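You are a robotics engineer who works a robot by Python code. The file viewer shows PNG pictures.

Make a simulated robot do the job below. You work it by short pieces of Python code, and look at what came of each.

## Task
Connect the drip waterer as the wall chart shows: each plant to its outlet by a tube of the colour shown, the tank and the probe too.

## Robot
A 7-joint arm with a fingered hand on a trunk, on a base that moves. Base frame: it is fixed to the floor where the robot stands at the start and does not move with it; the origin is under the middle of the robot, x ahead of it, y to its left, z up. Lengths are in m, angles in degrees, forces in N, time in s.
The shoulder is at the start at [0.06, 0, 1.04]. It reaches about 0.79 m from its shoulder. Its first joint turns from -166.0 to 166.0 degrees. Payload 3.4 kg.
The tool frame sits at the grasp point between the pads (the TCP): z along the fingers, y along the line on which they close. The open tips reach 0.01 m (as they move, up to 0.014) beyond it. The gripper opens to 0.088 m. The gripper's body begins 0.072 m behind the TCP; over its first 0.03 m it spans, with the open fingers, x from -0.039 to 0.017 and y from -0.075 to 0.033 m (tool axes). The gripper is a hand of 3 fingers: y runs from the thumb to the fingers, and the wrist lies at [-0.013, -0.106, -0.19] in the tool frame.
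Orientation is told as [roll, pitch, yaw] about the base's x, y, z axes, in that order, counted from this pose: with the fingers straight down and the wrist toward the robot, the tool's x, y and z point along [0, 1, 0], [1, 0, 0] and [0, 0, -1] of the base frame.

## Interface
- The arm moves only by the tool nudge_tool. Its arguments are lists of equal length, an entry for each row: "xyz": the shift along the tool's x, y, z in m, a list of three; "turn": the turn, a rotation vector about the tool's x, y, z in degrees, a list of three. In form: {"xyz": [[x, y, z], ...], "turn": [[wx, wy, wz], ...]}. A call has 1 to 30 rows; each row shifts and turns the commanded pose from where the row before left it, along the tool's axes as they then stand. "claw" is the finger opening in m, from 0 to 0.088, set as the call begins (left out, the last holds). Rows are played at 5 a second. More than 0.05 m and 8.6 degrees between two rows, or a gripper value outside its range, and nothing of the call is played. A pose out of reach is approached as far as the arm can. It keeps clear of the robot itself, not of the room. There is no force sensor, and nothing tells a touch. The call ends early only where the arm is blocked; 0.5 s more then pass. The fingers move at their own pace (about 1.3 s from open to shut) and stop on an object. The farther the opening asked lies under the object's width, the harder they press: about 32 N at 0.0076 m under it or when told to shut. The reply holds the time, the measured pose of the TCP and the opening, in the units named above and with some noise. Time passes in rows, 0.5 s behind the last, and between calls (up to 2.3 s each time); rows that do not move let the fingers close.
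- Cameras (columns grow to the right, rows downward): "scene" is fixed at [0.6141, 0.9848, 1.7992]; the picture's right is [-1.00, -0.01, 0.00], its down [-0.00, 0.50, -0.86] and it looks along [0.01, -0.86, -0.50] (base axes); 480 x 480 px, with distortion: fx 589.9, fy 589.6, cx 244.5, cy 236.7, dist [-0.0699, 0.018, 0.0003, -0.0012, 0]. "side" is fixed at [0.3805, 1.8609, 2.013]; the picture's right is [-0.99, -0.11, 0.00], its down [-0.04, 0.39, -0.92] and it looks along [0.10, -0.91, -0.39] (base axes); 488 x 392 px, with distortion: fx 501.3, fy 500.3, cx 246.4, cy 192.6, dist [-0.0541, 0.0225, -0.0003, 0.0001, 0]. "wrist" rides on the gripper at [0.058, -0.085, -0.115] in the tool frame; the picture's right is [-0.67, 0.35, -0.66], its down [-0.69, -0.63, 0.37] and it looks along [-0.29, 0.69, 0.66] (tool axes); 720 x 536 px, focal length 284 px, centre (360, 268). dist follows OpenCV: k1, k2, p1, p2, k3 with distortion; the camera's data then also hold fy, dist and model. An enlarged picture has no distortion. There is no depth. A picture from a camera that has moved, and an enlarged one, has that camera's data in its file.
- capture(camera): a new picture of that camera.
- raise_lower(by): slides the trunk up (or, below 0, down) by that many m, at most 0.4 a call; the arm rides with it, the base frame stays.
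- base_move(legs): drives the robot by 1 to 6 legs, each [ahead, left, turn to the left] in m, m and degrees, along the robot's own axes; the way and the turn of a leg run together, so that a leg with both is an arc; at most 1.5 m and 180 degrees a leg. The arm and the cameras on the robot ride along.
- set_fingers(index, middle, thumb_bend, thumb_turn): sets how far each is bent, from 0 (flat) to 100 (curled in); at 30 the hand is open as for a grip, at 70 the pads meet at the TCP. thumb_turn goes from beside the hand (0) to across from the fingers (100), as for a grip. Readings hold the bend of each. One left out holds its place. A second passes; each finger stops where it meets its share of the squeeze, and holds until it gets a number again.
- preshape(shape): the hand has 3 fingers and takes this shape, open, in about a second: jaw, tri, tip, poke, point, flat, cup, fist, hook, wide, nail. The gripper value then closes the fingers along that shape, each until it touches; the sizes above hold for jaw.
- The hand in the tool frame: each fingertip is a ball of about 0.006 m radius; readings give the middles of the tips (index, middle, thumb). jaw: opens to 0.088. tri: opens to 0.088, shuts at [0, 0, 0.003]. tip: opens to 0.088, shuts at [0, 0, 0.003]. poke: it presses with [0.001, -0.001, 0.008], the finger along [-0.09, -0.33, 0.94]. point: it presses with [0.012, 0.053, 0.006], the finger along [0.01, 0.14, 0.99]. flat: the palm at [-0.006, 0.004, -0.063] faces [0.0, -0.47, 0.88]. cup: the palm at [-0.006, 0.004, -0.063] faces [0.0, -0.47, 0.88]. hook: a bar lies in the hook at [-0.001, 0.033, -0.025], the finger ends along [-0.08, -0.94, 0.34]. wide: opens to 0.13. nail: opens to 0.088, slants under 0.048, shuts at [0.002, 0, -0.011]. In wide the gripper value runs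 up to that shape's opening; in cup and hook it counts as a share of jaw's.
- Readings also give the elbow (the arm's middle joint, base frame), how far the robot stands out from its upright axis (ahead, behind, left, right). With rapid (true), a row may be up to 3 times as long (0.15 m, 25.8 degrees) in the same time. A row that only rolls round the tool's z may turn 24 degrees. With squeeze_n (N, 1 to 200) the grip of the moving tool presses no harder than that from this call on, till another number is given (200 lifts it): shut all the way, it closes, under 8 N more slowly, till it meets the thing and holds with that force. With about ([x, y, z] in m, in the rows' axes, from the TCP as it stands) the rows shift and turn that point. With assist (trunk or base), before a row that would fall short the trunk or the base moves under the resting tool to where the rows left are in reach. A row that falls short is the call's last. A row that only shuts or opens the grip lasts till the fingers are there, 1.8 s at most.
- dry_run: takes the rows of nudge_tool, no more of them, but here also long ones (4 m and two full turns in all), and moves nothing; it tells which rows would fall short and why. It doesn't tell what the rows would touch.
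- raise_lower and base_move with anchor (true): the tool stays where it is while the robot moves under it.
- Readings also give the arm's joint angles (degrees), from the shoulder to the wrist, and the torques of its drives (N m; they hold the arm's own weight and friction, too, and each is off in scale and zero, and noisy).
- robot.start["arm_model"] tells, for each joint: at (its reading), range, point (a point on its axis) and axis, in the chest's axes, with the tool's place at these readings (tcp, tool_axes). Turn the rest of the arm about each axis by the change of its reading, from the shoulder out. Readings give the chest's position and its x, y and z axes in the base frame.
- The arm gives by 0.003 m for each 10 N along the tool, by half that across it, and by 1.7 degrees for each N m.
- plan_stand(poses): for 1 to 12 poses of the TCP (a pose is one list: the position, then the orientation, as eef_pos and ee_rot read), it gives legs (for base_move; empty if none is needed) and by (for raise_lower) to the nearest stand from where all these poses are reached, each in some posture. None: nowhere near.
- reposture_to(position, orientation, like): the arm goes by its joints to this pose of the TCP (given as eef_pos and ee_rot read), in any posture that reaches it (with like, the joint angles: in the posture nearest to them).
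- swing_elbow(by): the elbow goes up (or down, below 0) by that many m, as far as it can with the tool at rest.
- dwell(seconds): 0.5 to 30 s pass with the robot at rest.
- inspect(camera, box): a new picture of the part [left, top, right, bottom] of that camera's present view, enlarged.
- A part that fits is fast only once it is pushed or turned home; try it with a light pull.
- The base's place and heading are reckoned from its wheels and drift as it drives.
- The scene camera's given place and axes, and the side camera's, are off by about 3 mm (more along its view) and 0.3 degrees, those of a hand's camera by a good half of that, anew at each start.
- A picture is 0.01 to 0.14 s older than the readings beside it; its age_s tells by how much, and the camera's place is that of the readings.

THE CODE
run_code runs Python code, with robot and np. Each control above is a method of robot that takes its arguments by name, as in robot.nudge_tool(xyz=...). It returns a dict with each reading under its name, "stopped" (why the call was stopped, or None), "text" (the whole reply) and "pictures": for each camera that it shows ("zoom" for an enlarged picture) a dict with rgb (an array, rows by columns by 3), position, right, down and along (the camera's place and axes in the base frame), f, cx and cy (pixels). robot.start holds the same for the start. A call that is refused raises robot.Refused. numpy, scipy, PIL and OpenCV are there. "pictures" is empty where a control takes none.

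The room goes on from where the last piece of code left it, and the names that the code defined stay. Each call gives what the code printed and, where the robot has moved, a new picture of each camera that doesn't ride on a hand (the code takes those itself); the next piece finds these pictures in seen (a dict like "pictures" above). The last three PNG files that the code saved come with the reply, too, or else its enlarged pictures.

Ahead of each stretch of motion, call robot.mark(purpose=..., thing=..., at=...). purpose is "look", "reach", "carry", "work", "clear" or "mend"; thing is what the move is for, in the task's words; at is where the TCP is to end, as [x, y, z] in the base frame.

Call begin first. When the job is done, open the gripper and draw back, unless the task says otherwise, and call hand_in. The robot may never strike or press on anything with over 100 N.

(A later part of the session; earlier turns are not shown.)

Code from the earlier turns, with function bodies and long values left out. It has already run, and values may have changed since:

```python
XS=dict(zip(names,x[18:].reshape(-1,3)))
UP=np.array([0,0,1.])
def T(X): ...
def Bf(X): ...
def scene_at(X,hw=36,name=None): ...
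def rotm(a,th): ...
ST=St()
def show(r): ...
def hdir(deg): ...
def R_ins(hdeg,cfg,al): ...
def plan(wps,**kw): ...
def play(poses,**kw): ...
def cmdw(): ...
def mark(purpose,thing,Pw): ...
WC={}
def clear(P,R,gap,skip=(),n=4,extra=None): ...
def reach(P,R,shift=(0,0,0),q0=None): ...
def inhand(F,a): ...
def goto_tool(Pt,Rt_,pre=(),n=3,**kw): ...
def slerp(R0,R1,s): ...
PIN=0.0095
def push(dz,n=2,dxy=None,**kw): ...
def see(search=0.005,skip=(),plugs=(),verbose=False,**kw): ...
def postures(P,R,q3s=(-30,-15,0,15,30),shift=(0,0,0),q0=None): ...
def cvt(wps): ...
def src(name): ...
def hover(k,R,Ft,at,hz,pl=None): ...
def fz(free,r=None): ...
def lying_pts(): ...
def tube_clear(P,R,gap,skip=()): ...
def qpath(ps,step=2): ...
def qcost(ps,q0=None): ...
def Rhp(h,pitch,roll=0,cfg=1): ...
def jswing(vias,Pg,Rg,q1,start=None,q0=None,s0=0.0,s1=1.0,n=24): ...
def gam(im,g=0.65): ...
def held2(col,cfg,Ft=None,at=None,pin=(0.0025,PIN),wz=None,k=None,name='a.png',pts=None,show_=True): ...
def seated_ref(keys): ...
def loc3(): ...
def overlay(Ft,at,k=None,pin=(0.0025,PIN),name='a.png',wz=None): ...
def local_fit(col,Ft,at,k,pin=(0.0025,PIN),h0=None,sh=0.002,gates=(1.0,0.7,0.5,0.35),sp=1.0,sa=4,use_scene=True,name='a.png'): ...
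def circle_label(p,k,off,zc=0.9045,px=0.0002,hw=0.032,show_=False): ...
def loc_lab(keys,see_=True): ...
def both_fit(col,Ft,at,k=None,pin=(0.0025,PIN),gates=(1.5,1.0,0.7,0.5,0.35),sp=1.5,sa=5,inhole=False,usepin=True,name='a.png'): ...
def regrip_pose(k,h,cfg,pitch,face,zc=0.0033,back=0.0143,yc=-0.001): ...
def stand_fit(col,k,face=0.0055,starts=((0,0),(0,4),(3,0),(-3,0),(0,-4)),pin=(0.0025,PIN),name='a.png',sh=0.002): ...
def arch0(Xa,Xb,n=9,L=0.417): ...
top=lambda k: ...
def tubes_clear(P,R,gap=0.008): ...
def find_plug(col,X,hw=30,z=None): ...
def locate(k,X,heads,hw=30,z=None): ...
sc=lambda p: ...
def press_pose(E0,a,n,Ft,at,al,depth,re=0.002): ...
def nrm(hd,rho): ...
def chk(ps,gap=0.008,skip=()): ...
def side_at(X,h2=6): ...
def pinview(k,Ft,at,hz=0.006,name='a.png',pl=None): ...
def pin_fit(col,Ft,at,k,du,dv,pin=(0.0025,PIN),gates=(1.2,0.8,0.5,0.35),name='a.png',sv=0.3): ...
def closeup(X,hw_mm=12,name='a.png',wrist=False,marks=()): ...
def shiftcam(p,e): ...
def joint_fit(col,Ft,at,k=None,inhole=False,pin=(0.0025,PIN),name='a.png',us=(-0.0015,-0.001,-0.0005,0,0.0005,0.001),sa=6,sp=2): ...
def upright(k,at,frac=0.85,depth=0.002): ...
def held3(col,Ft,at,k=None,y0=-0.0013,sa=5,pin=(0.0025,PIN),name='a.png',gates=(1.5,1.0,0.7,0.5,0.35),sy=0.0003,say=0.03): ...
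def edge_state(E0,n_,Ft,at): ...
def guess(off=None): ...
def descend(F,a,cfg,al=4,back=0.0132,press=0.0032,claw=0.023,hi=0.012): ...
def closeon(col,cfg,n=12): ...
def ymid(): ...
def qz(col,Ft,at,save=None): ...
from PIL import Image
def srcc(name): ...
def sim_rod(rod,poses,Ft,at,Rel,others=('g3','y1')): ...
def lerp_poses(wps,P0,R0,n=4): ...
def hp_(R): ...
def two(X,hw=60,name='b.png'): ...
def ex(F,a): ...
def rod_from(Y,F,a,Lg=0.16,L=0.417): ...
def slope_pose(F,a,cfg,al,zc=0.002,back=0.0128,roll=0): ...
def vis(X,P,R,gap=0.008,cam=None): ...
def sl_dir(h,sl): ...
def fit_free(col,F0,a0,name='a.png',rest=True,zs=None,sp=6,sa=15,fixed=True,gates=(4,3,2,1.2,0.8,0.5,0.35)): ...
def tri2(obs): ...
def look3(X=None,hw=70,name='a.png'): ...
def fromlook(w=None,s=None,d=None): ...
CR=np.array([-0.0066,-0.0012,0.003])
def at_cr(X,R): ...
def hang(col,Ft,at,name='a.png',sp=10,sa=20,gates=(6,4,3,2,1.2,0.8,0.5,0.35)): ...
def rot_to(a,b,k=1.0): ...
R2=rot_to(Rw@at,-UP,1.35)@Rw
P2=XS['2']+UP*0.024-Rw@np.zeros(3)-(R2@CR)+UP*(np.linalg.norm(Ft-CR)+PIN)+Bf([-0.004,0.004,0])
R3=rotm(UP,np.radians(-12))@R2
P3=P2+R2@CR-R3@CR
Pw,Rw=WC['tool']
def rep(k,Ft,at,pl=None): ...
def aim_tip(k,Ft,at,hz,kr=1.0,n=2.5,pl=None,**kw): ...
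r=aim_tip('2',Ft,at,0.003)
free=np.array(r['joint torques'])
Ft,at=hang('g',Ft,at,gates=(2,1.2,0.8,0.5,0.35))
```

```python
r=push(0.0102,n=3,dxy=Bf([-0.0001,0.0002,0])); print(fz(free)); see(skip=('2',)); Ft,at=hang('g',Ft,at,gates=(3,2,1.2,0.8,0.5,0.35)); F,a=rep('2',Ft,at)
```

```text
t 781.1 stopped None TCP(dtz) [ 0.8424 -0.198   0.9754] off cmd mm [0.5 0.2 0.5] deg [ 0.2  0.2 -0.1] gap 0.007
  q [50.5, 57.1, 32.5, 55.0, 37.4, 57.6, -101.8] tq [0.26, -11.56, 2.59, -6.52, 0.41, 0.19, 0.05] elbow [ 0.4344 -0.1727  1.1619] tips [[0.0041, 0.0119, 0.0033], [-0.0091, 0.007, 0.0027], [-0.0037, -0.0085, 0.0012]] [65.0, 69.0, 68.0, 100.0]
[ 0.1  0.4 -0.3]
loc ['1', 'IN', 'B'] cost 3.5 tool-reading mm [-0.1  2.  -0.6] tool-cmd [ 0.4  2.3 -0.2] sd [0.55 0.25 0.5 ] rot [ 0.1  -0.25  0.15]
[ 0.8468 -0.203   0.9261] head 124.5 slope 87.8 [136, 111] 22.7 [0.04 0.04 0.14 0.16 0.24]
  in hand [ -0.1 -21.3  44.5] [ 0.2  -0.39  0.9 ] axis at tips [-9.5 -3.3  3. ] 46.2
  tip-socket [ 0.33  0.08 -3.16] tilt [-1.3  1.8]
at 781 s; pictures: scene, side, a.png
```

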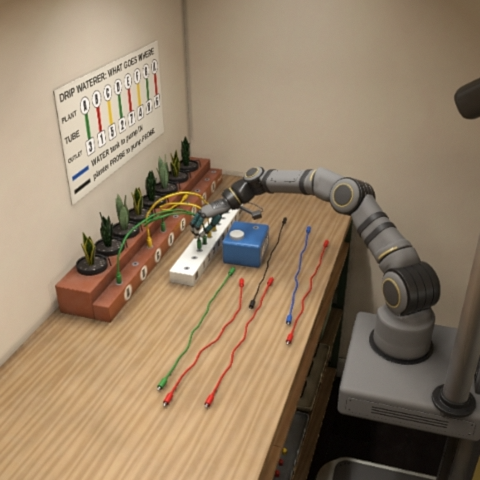

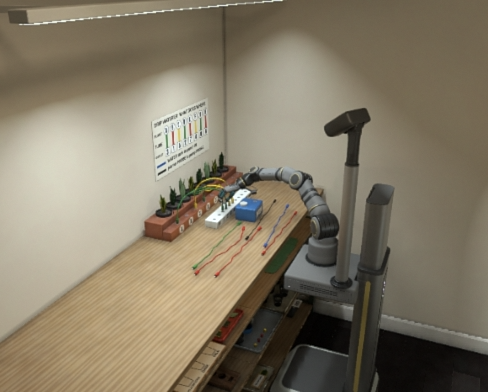

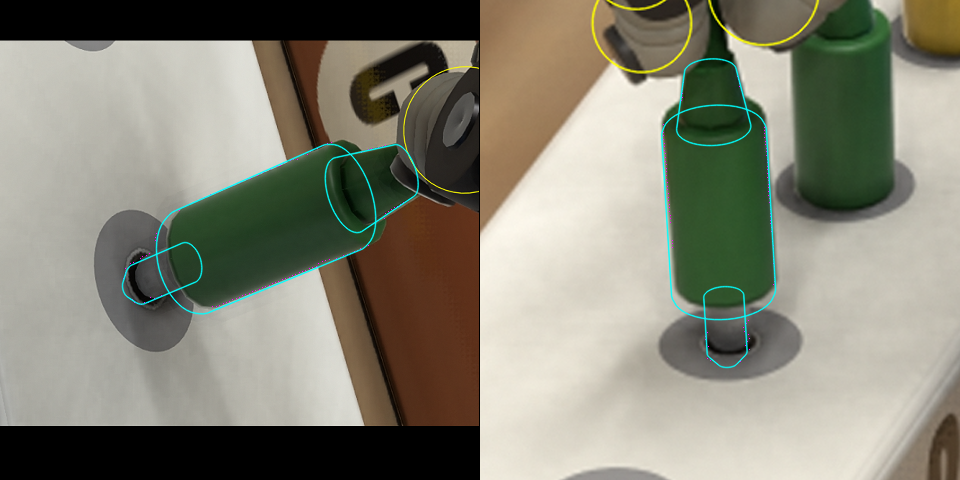

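```python
Ft,at=hang('g',Ft-0.0018*at,at,gates=(1.5,1.2,0.8,0.5,0.35)); F,a=rep('2',Ft,at); closeup(XS['2']+UP*0.004,12,name='b.png',wrist=True,marks=[XS['2']]); wz,sz,dz=look3(name='c.png',hw=60)
```

```text
[ 0.8466 -0.2029  0.928 ] head 137.2 slope 86.8 [182, 143] 32.0 [0.04 0.03 0.07 0.16 0.25]
  in hand [ -0.2 -20.6  42.8] [ 0.22 -0.4   0.89] axis at tips [-10.   -2.9   3. ] 44.7
  tip-socket [-0.01  0.24 -1.3 ] tilt [-2.3  2.2]
at 781 s; pictures: a.png, b.png, c.png
```

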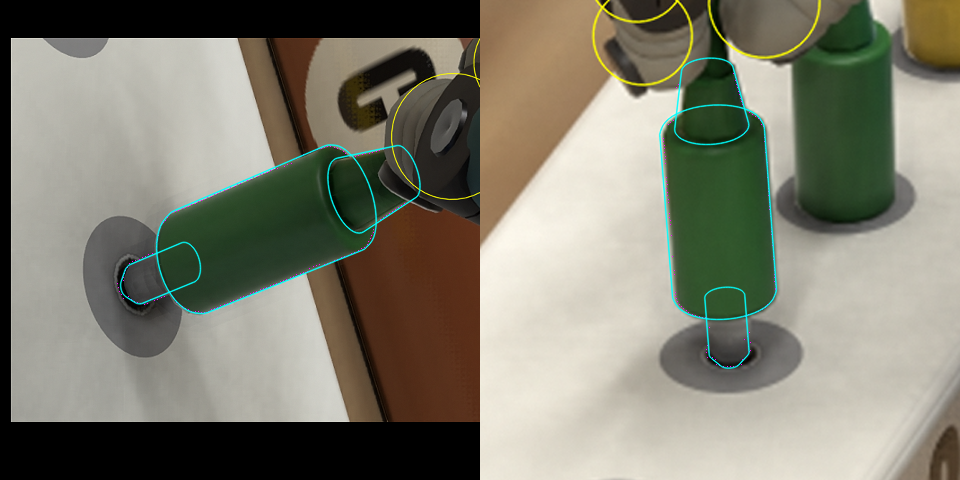

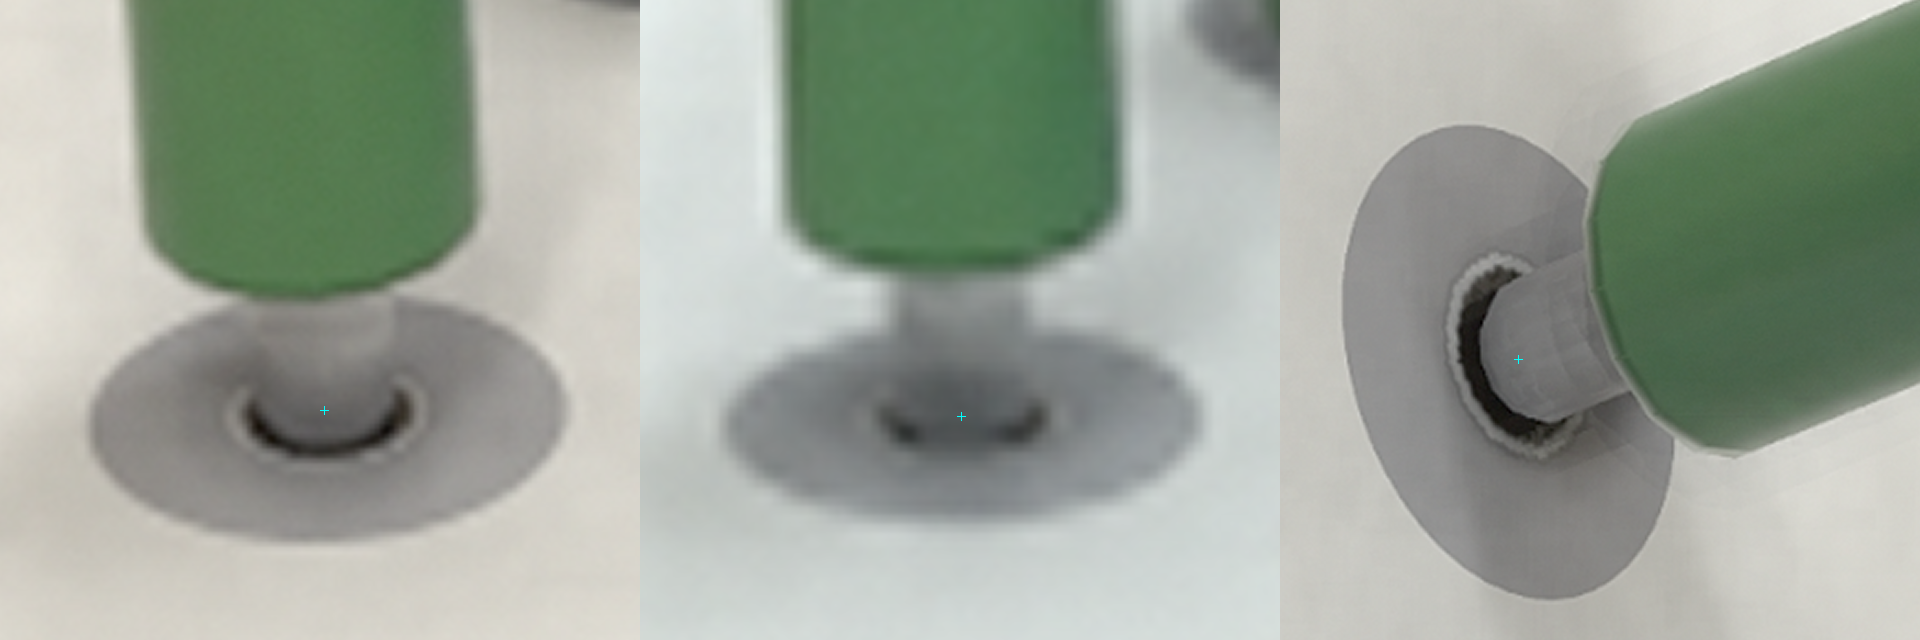

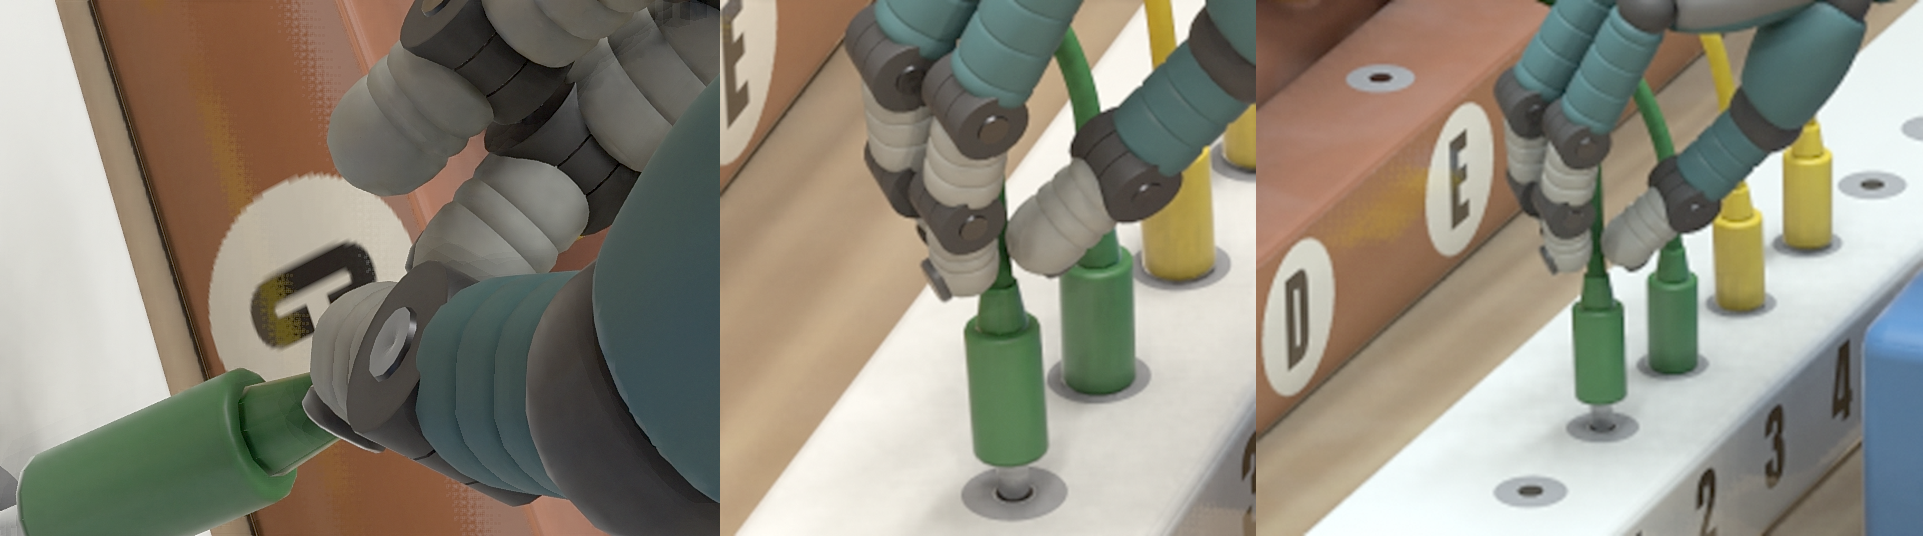

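```python
ps_=scene_at(Bf([.91,-.17,1.0]),40); pd_=side_at(Bf([.91,-.17,1.0]),26)
Image.fromarray(np.asarray(ps_['rgb'])).resize((960,960),Image.LANCZOS).save('a.png'); Image.fromarray(np.asarray(pd_['rgb'])).resize((976,784),Image.LANCZOS).save('b.png')
Image.fromarray(np.asarray(gam(WC['w']['rgb']))).resize((1440,1072),Image.LANCZOS).save('c.png'); Pw,Rw=WC['tool']; print(hp_(Rw),np.round(T(Rw.T),2))
```

```text
[23, 64, 23, -43] [[-0.68  0.72 -0.17]
 [ 0.62  0.67  0.4 ]
 [ 0.4   0.17 -0.9 ]]
at 781 s; pictures: a.png, b.png, c.png
```

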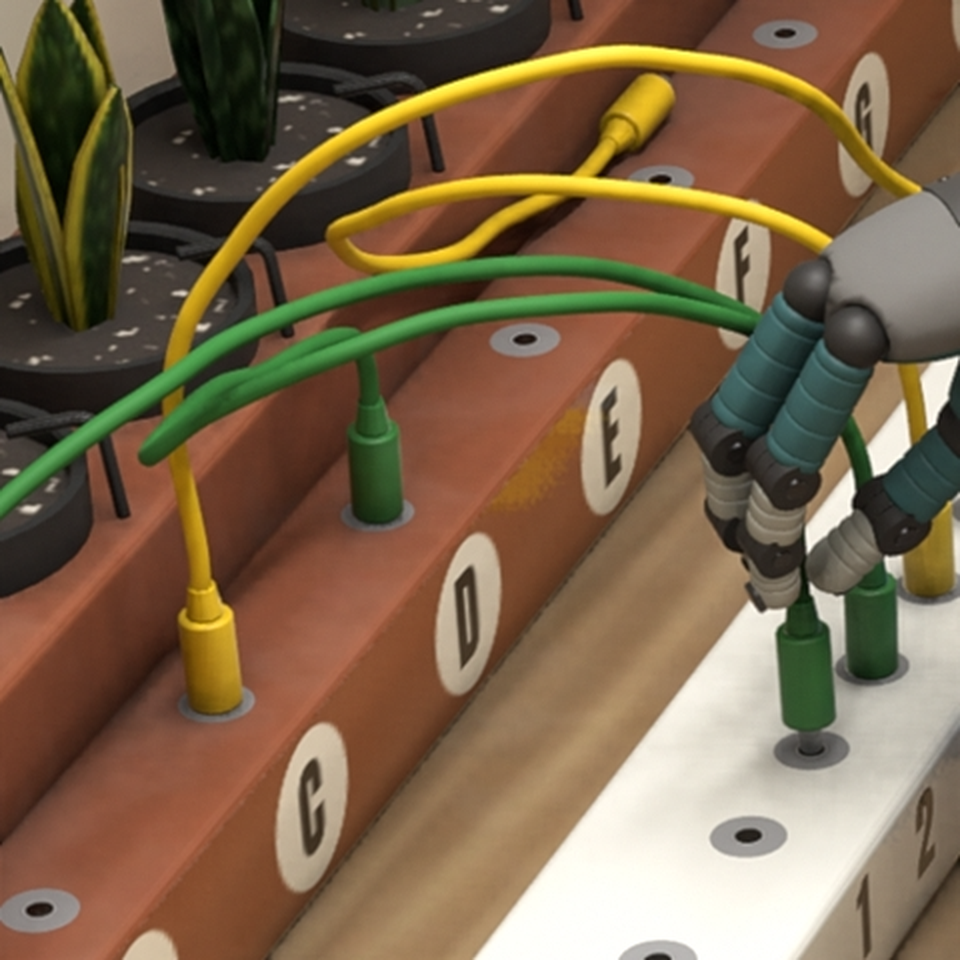

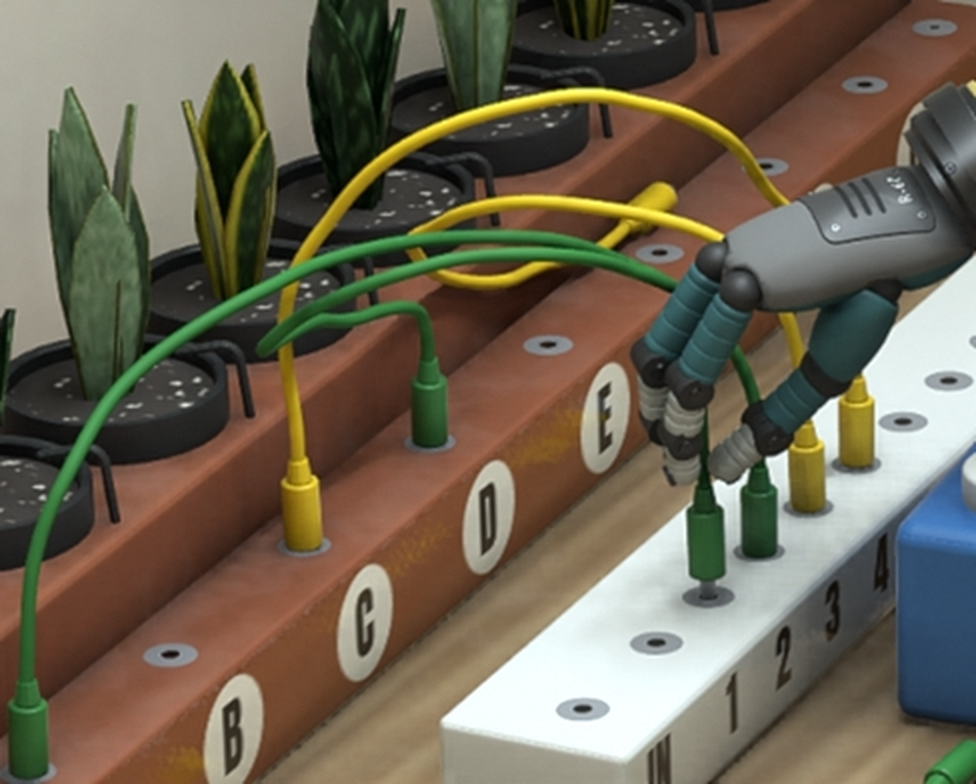

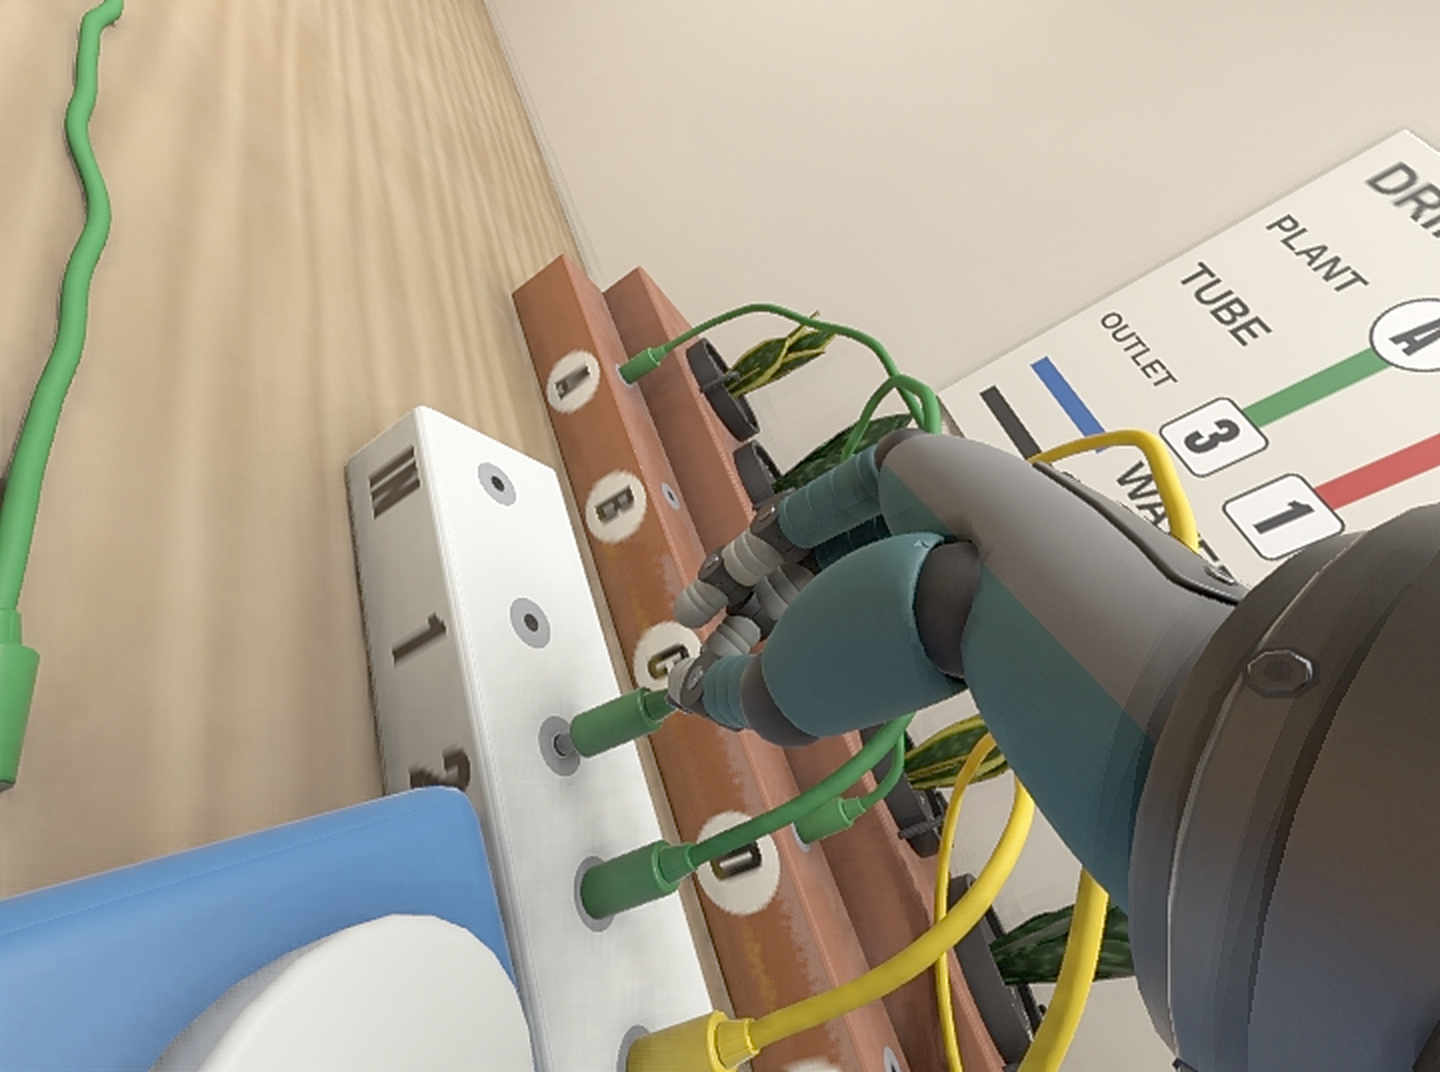

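```python
Pw,Rw=WC['tool']; CR=np.array([-0.0075,-0.0015,0.003]); Xc=Pw+Rw@CR; print(np.round(T(Xc-XS['2'])*1000,1))
def R_hpr(h,p,ro,cfg=1): return rotm(hdir(h),np.radians(ro))@R_ins(h,cfg,p)
print(hp_(R_hpr(-43,80,23)),hp_(Rw))
for h in(-55,-68):
  for p in(35,45,55):
    for ro in(0,15):
        R=R_hpr(h,p,ro); P=Xc-UP*0.004-R@CR; print(h,p,ro,[np.round(q).astype(int).tolist() for q in postures(P,R,q3s=(30,))[:2]],clear(P-UP*0.024,R,0.014,n=2),min(tubes_clear(P,R)[:3],key=lambda x:x[2]))
```

```text
[ 1.3  0.9 52.9]
[23, 65, 23, -43] [23, 64, 23, -43]
-55 35 0 [[42, 33, 30, 99, 18, -12, -101], [42, 33, 30, 99, -162, 12, 79]] [('itip-pump', 8.4), ('ttip-pump', 11.6)] ('g3', 'ttip', np.float64(31.5))
-55 35 15 [[46, 35, 30, 104, -15, -26, -61]] [('ttip-pump', 8.7), ('thumb-pump', 10.9)] ('g3', 'ttip', np.float64(31.8))
-55 45 0 [[43, 34, 30, 93, -34, 3, -44], [43, 34, 30, 93, 146, -3, 136]] [('itip-pump', 9.7), ('ttip-pump', 12.4)] ('g3', 'ttip', np.float64(32.6))
-55 45 15 [[48, 34, 30, 99, -42, -16, -30], [48, 34, 30, 99, 138, 16, 150]] [('ttip-pump', 9.5), ('thumb-pump', 12.8)] ('g3', 'ttip', np.float64(32.8))
-55 55 0 [[43, 36, 30, 84, 1, 16, -74]] [('itip-pump', 11.3), ('ttip-pump', 13.4)] ('g3', 'ttip', np.float64(33.7))
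-55 55 15 [[49, 36, 30, 92, 82, 14, -150], [49, 36, 30, 92, -97, -14, 30]] [('ttip-pump', 10.5), ('thumb-tank', 14.2)] ('g3', 'ttip', np.float64(33.7))
-68 35 0 [[36, 35, 30, 96, 56, -24, -130], [36, 35, 30, 96, -124, 24, 50]] [('itip-pump', 8.4), ('ttip-pump', 11.6)] ('g3', 'ttip', np.float64(33.6))
-68 35 15 [[39, 35, 30, 103, 21, -32, -88], [39, 35, 30, 103, -159, 32, 92]] [('ttip-pump', 8.7), ('thumb-pump', 10.9)] ('g3', 'ttip', np.float64(33.6))
-68 45 0 [[38, 35, 30, 91, 88, -16, -156], [38, 35, 30, 91, -92, 16, 24]] [('itip-pump', 9.7), ('ttip-pump', 12.4)] ('g3', 'ttip', np.float64(34.8))
-68 45 15 [[42, 33, 30, 100, 18, -19, -80], [42, 33, 30, 100, -162, 19, 100]] [('ttip-pump', 9.5), ('thumb-pump', 12.8)] ('g3', 'ttip', np.float64(34.7))
-68 55 0 [[39, 36, 30, 85, -45, 17, -18], [39, 36, 30, 85, 135, -17, 162]] [('itip-pump', 11.3), ('ttip-pump', 13.4)] ('g3', 'ttip', np.float64(35.9))
-68 55 15 [[44, 33, 30, 96, -3, -6, -55]] [('ttip-pump', 10.5), ('thumb-pump', 14.8)] ('g3', 'ttip', np.float64(35.7))
at 781 s; pictures: none, as the robot has not moved
```

```python
R2=R_hpr(-66,47,13); P2=Xc-UP*0.003-R2@CR; q1=postures(P2,R2,q3s=(30,),q0=[42,34,30,98,10,-14,-75])[0]; print(np.round(q1))
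W=jswing([(0.5,(Pw+P2)/2)],P2,R2,q1,n=12); W=[(Xc-UP*0.003*min(1,2*s)-w[1]@CR,w[1],0.7) for w,s in zip(W,np.linspace(1/12,1,12))]
print([hp_(w[1]) for w in W]); ps=plan(cvt(W)); chk(ps,0.006)
mark('mend','green plug in the mouth of outlet 2: take it by its body',P2)
r=play(ps); see(skip=('2',)); Ft,at=inhand(F,a); Ft,at=hang('g',Ft,at,gates=(4,3,2,1.2,0.8,0.5,0.35)); F,a=rep('2',Ft,at); wz,sz,dz=look3(name='b.png',hw=70)
```

```text
[ 43.  33.  30.  98.  16. -13. -79.]
[[13, 67, 20, -46], [2, 68, 17, -48], [-10, 69, 14, -51], [-21, 68, 12, -53], [-30, 66, 11, -55], [-38, 64, 10, -57], [-43, 61, 9, -59], [-47, 58, 9, -61], [-49, 55, 9, -63], [-51, 52, 10, -64], [-52, 48, 11, -65], [-52, 45, 13, -66]]
qcost (np.float64(9.252805422572681), np.float64(202.74042945788244), np.float64(2.6747721540879223), 4.004911479852307e-05, [53, 37, 43, 99, 30, -15, -101])
sim (10, [('thumb-tube3', 24.7), ('ttip-tube3', 28.5), ('ttip-plug3', 29.6), ('thumb-plug3', 29.8), ('mtip-tube3', 32.4)], [53, 37, 43, 99, 30, -15, -101], 0.0)
tubes {'g3': ('mid', 23.5), 'y2': ('palm', 60.2), 'y1': ('palm', 24.7), 'g1': ('palm', 27.9)}
t 783.6 stopped None TCP(dtz) [ 0.8464 -0.1947  0.9668] off cmd mm [ 0.4  1.7 -0.6] deg [ 0.2 -0.1 -0.1] gap 0.0069
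  q [51.6, 36.9, 41.6, 98.3, 29.0, -14.7, -98.5] tq [0.58, -8.88, 3.09, -6.1, -0.17, -0.58, 0.1] elbow [ 0.3981 -0.1294  1.2389] tips [[0.0041, 0.0119, 0.0033], [-0.0091, 0.007, 0.0027], [-0.0037, -0.0085, 0.0012]] [65.0, 69.0, 68.0, 100.0]
loc ['IN', '1', 'B'] cost 2.1 tool-reading mm [-0.   1.2  1.2] tool-cmd [0.3 2.9 0.6] sd [0.4  0.23 0.28] rot [ 0.13 -0.06  0.26]
[ 0.8468 -0.203   0.9284] head 99.7 slope 88.3 [196, 152] 32.9 [0.05 0.07 0.07 0.26 0.36]
  in hand [ 19.2 -12.6  33.6] [ 0.68 -0.22  0.69] axis at tips [-11.   -2.8   3. ] 44.1
  tip-socket [ 0.46  0.13 -0.85] tilt [-0.3  1.7]
at 784 s; pictures: scene, side, a.png, b.png
```

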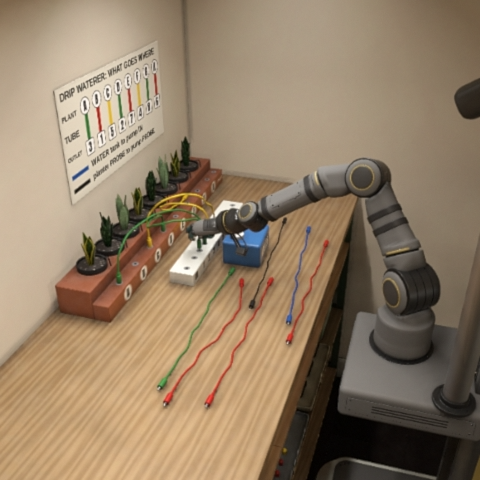

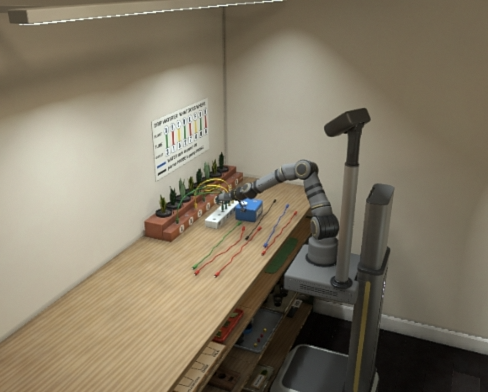

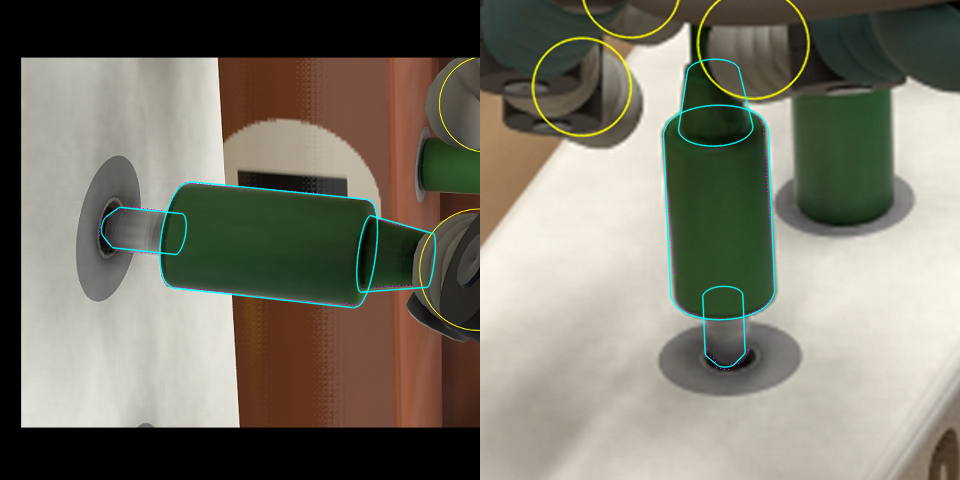

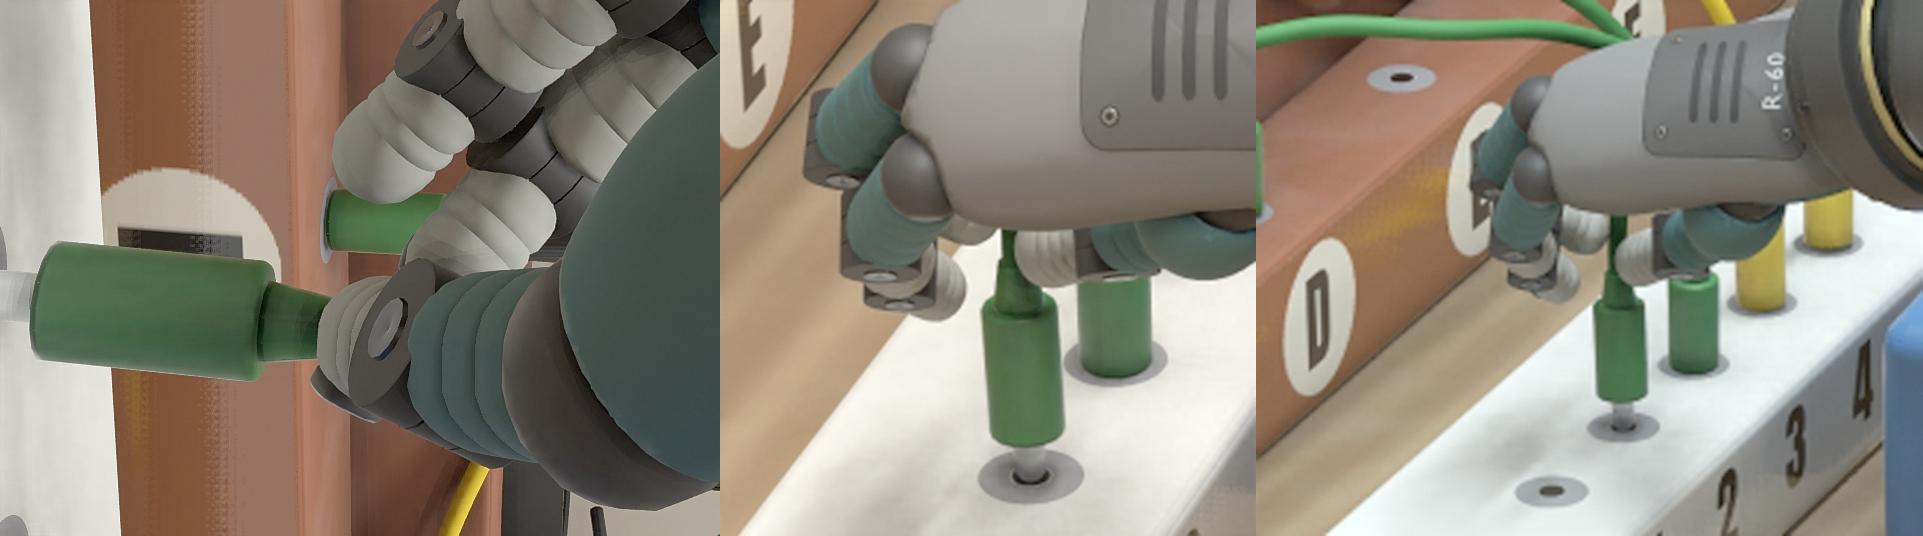

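```python
def offs(Ft,at):
    eo=np.cross(at,[0,1,0.]); eo/=np.linalg.norm(eo); eo*=np.sign(eo[2]-np.sign(at[0])*eo[0]); ey=np.array([0,1.,0])-at*at[1]; ey/=np.linalg.norm(ey); D=np.array(ST.last['fingertips'])-Ft
    print('  tips (index,middle,thumb): over face',np.round(-D@at*1000,1),'outward',np.round(D@eo*1000,1),'y',np.round(D@ey*1000,1),'dist',np.round(np.hypot(D@eo,D@ey)*1000,1))
offs(Ft,at); Pw,Rw=WC['tool']
r=robot.set_fingers(index=71,middle=69,thumb_bend=65); ST.last=r; show(r)
CM=np.array([-0.0091,0.007,0.003]); Xc=Pw+Rw@CM; R2=rotm(UP,np.radians(-18))@Rw; P2=Xc-UP*0.005+hdir(-66)*0.002-R2@CM; print(reach(P2,R2))
r=goto_tool(P2,R2,n=3); see(skip=('2',)); Ft,at=inhand(F,a); Ft,at=hang('g',Ft,at,gates=(5,4,3,2,1.2,0.8,0.5,0.35)); F,a=rep('2',Ft,at); offs(Ft,at); wz,sz,dz=look3(name='b.png',hw=70)
```

```text
tips (index,middle,thumb): over face [36.8 45.2 39.1] outward [-10.5  -1.5  -6.4] y [16.7  9.8 -4.7] dist [19.7  9.9  8. ]
t 784.4 stopped None TCP(dtz) [ 0.8464 -0.1947  0.9669] off cmd mm [ 0.4  1.7 -0.5] deg [ 0.2 -0.2 -0.1] gap 0.0033
  q [51.6, 37.0, 41.6, 98.3, 28.9, -14.6, -98.4] tq [0.37, -8.99, 2.74, -6.1, -0.09, -0.41, 0.05] elbow [ 0.3981 -0.1294  1.2389] tips [[0.0054, 0.0055, 0.0031], [-0.0091, 0.007, 0.0027], [-0.0045, -0.0114, 0.0021]] [71.0, 69.0, 67.0, 100.0]
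(np.float64(0.439), [30, 35, 24, 95, 60, -28, -108], 0.0)
t 785.9 stopped None TCP(dtz) [ 0.8495 -0.1948  0.9624] off cmd mm [0.5 0.9 0. ] deg [ 0.4  0.3 -0.1] gap 0.0033
  q [33.0, 36.2, 28.0, 94.1, 60.7, -29.9, -111.0] tq [-0.05, -9.59, 1.82, -6.87, -0.2, -0.36, 0.02] elbow [ 0.4292 -0.0873  1.2362] tips [[0.0052, 0.0028, 0.0028], [-0.0091, 0.007, 0.0027], [-0.0045, -0.0114, 0.0021]] [71.0, 69.0, 66.0, 100.0]
loc ['IN'] cost 0.9 tool-reading mm [-1.2  1.2  0.6] tool-cmd [-0.7  2.1  0.6] sd [1.13 0.67 0.82] rot [ 0. -0.  0.]
[ 0.8452 -0.2034  0.9288] head 39.2 slope 83.9 [173, 126] 21.9 [0.06 0.15 0.08 0.4  0.46]
  in hand [ 15.3 -11.7  30.1] [ 0.72 -0.14  0.68] axis at tips [-13.2  -6.2   3. ] 39.7
  tip-socket [-0.25  0.07 -0.49] tilt [4.7 3.8]
  tips (index,middle,thumb): over face [27.9 38.8 33.4] outward [-12.8  -3.   -6.6] y [10.7 13.5 -4.4] dist [16.7 13.8  8. ]
at 786 s; pictures: scene, side, a.png, b.png
```

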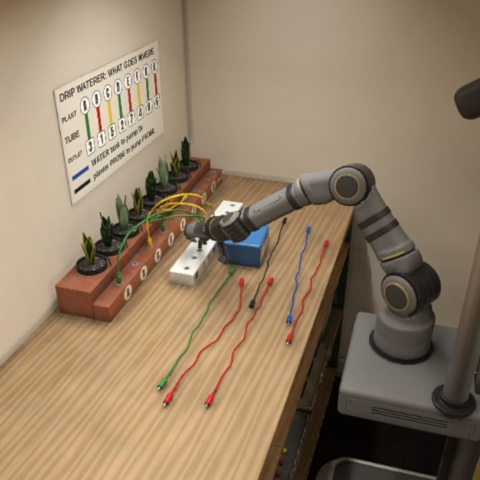

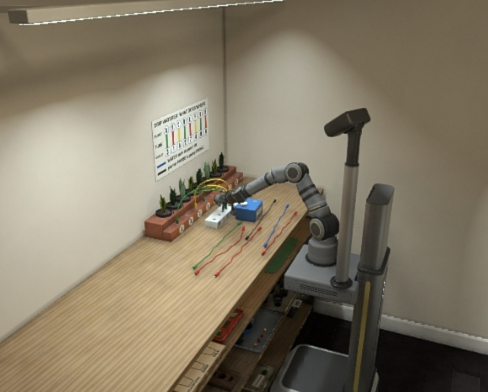

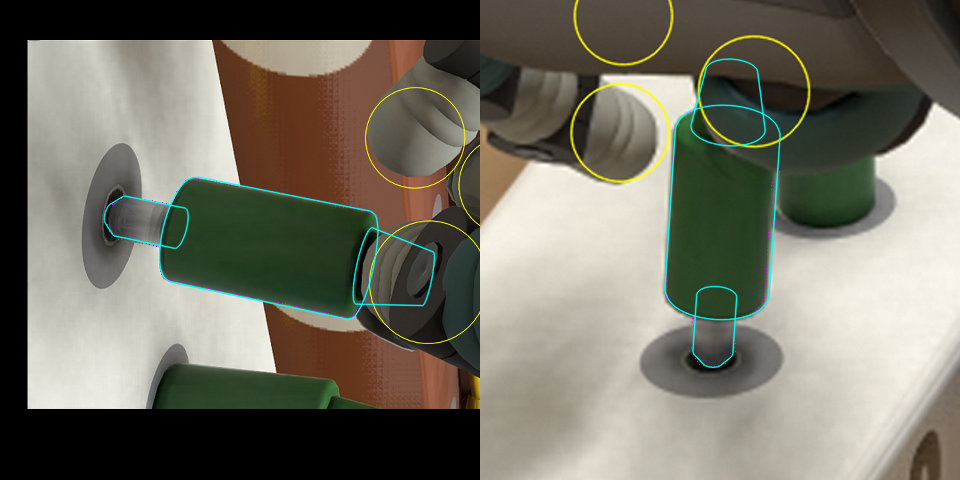

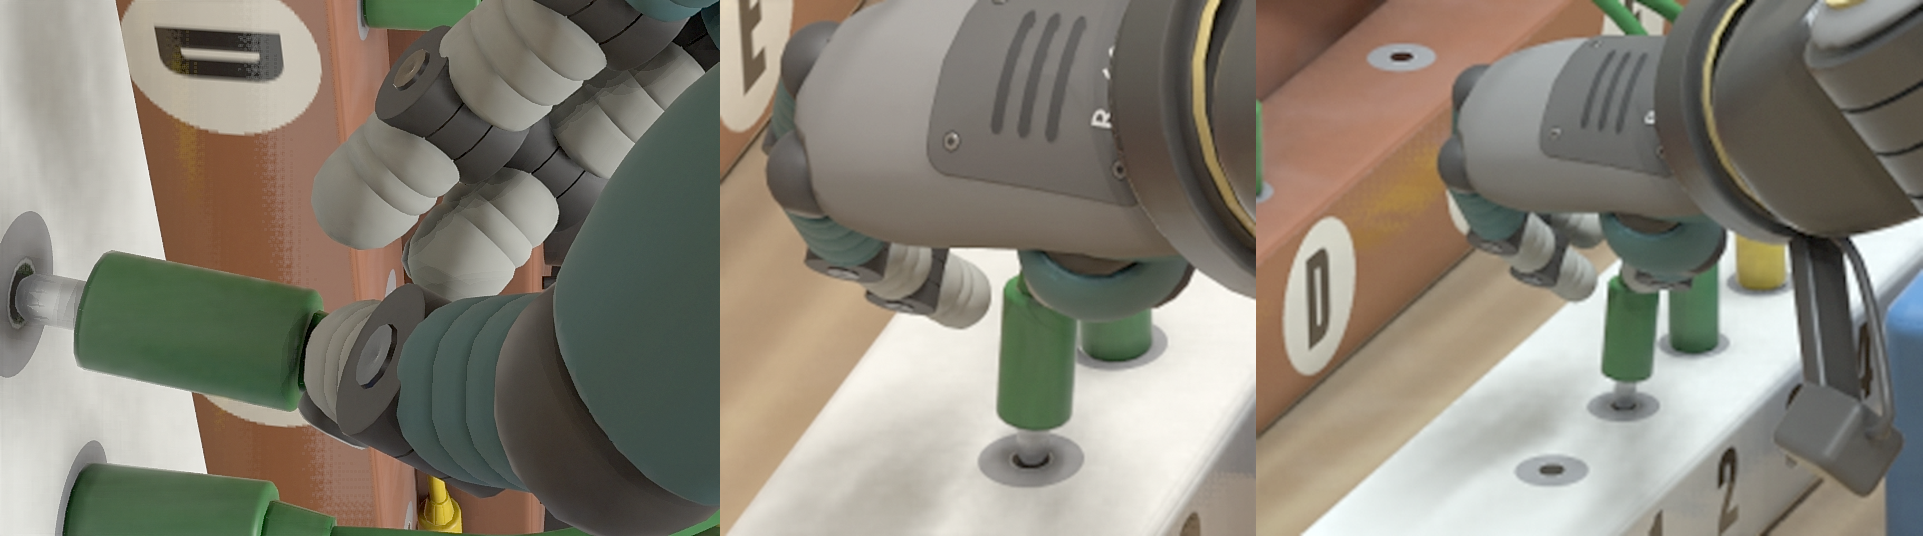

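```python
free=np.array(ST.last['joint torques']); Pc,Rc=cmdw(); dxy=Bf([T(a)[0],T(a)[1],0])*0.041
r=play(plan([(Pc+dxy-UP*0.001,Rc,1.5),(Pc+dxy-UP*0.0055,Rc,2)])); print(fz(free)); see(skip=('2',)); Ft,at=inhand(XS['2']+UP*0.008,-UP); Ft,at=hang('g',Ft,at,gates=(3,2,1.2,0.8,0.5,0.35)); F,a=rep('2',Ft,at); offs(Ft,at); closeup(XS['2']+UP*0.014,22,name='b.png',wrist=True,marks=[XS['2']])
```

```text
t 787.8 stopped None TCP(dtz) [ 0.8519 -0.1902  0.9566] off cmd mm [-0.4  2.8 -0.3] deg [ 0.4  0.3 -0.1] gap 0.0031
  q [32.3, 37.3, 27.9, 93.6, 59.9, -30.7, -110.3] tq [0.3, -9.98, 1.96, -6.24, -0.26, -0.25, 0.1] elbow [ 0.4342 -0.0849  1.2332] tips [[0.0052, 0.0028, 0.0028], [-0.0091, 0.007, 0.0027], [-0.0014, -0.0125, 0.0012]] [71.0, 69.0, 63.0, 100.0]
[-1.   0.1  0.4]
loc ['IN', '1', 'B'] cost 1.3 tool-reading mm [-0.3 -0.2  0.3] tool-cmd [-0.8  2.6  0.1] sd [0.28 0.25 0.23] rot [ 0.12 -0.07  0.19]
[ 0.8509 -0.2075  0.9241] head -37.5 slope 65.2 [18, 4] 2.6 [ 3.79  3.06  1.48 11.92  9.49]
  in hand [ 9.  -9.9 34.5] [0.44 0.09 0.89] axis at tips [ -6.4 -13.1   3. ] 35.2
  tip-socket [ 7.78 -7.14 -4.29] tilt [ 19.  -14.6]
  tips (index,middle,thumb): over face [28.9 34.8 34.6] outward [-10.5   2.3  -5.3] y [15.4 20.1  0.5] dist [18.7 20.3  5.3]
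at 788 s; pictures: scene, side, a.png, b.png
```

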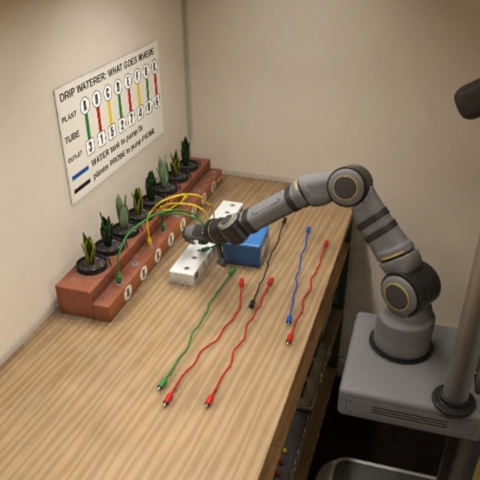

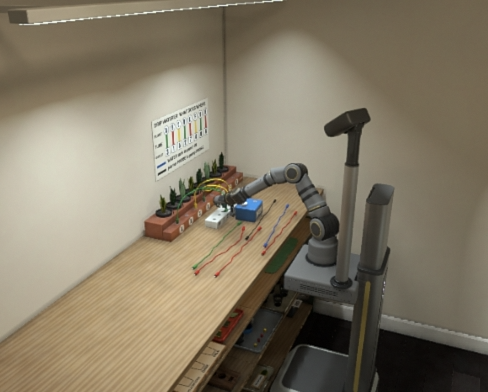

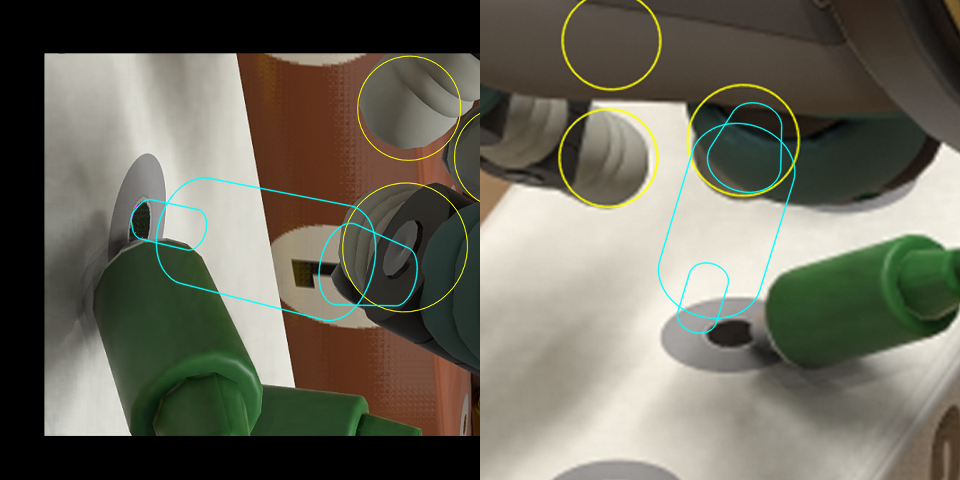

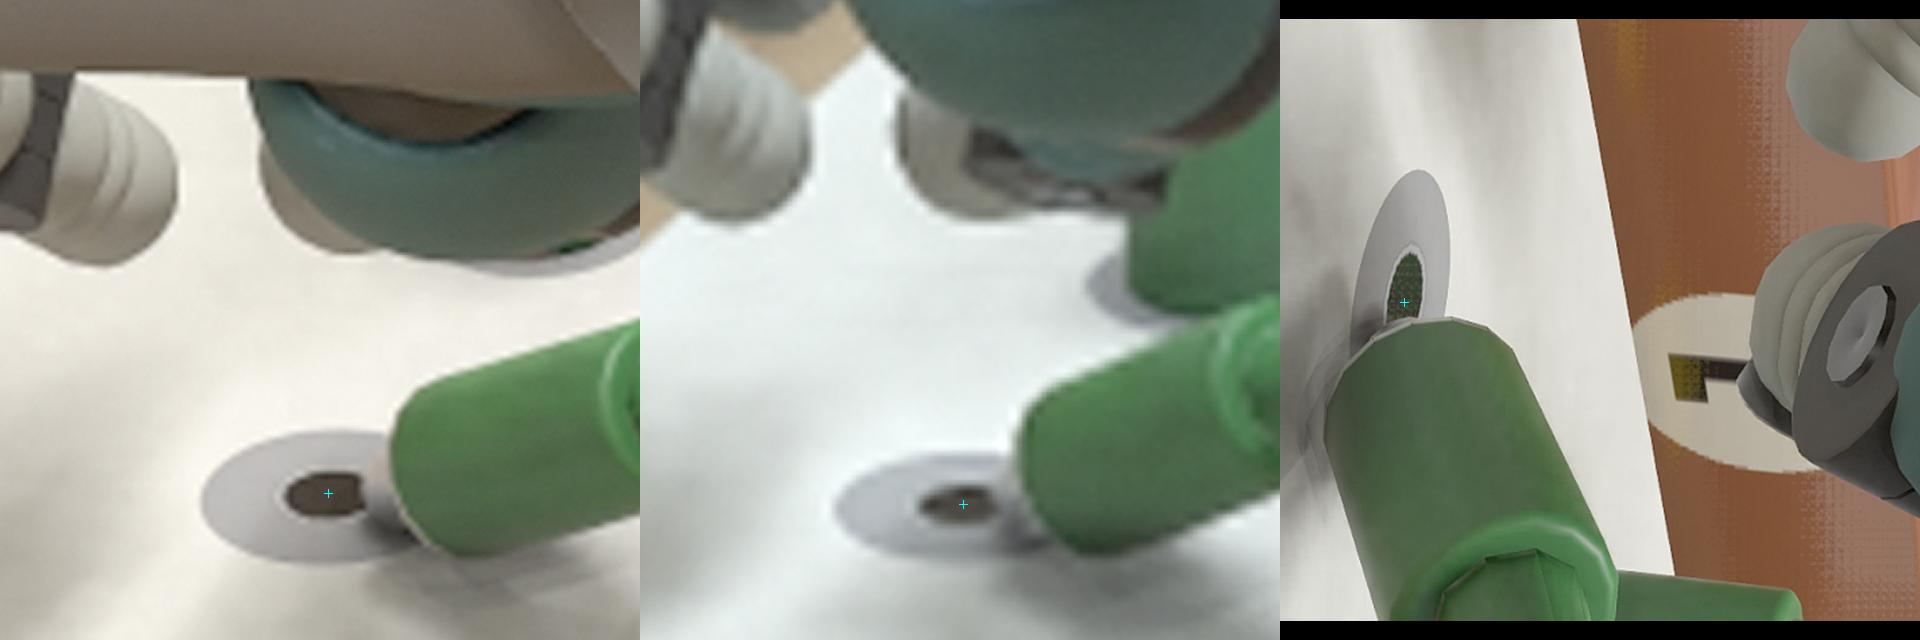

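```python
two(Bf([.86,-.17,.98]),45); Image.fromarray(np.asarray(gam(WC['w']['rgb']))).resize((1440,1072),Image.LANCZOS).save('c.png')
a_=sl_dir(-20,35); F,a=fit_free('g',XS['2']+Bf([-0.010,0.003,0.0055]),a_,zs=0.92,sp=6,sa=20)
```

```text
[ 0.8347 -0.199   0.9261] head -23.9 slope 32.0 [119, 131] 24.2 [0.08 0.21 0.1  0.22 0.26]
at 788 s; pictures: b.png, c.png, a.png
```

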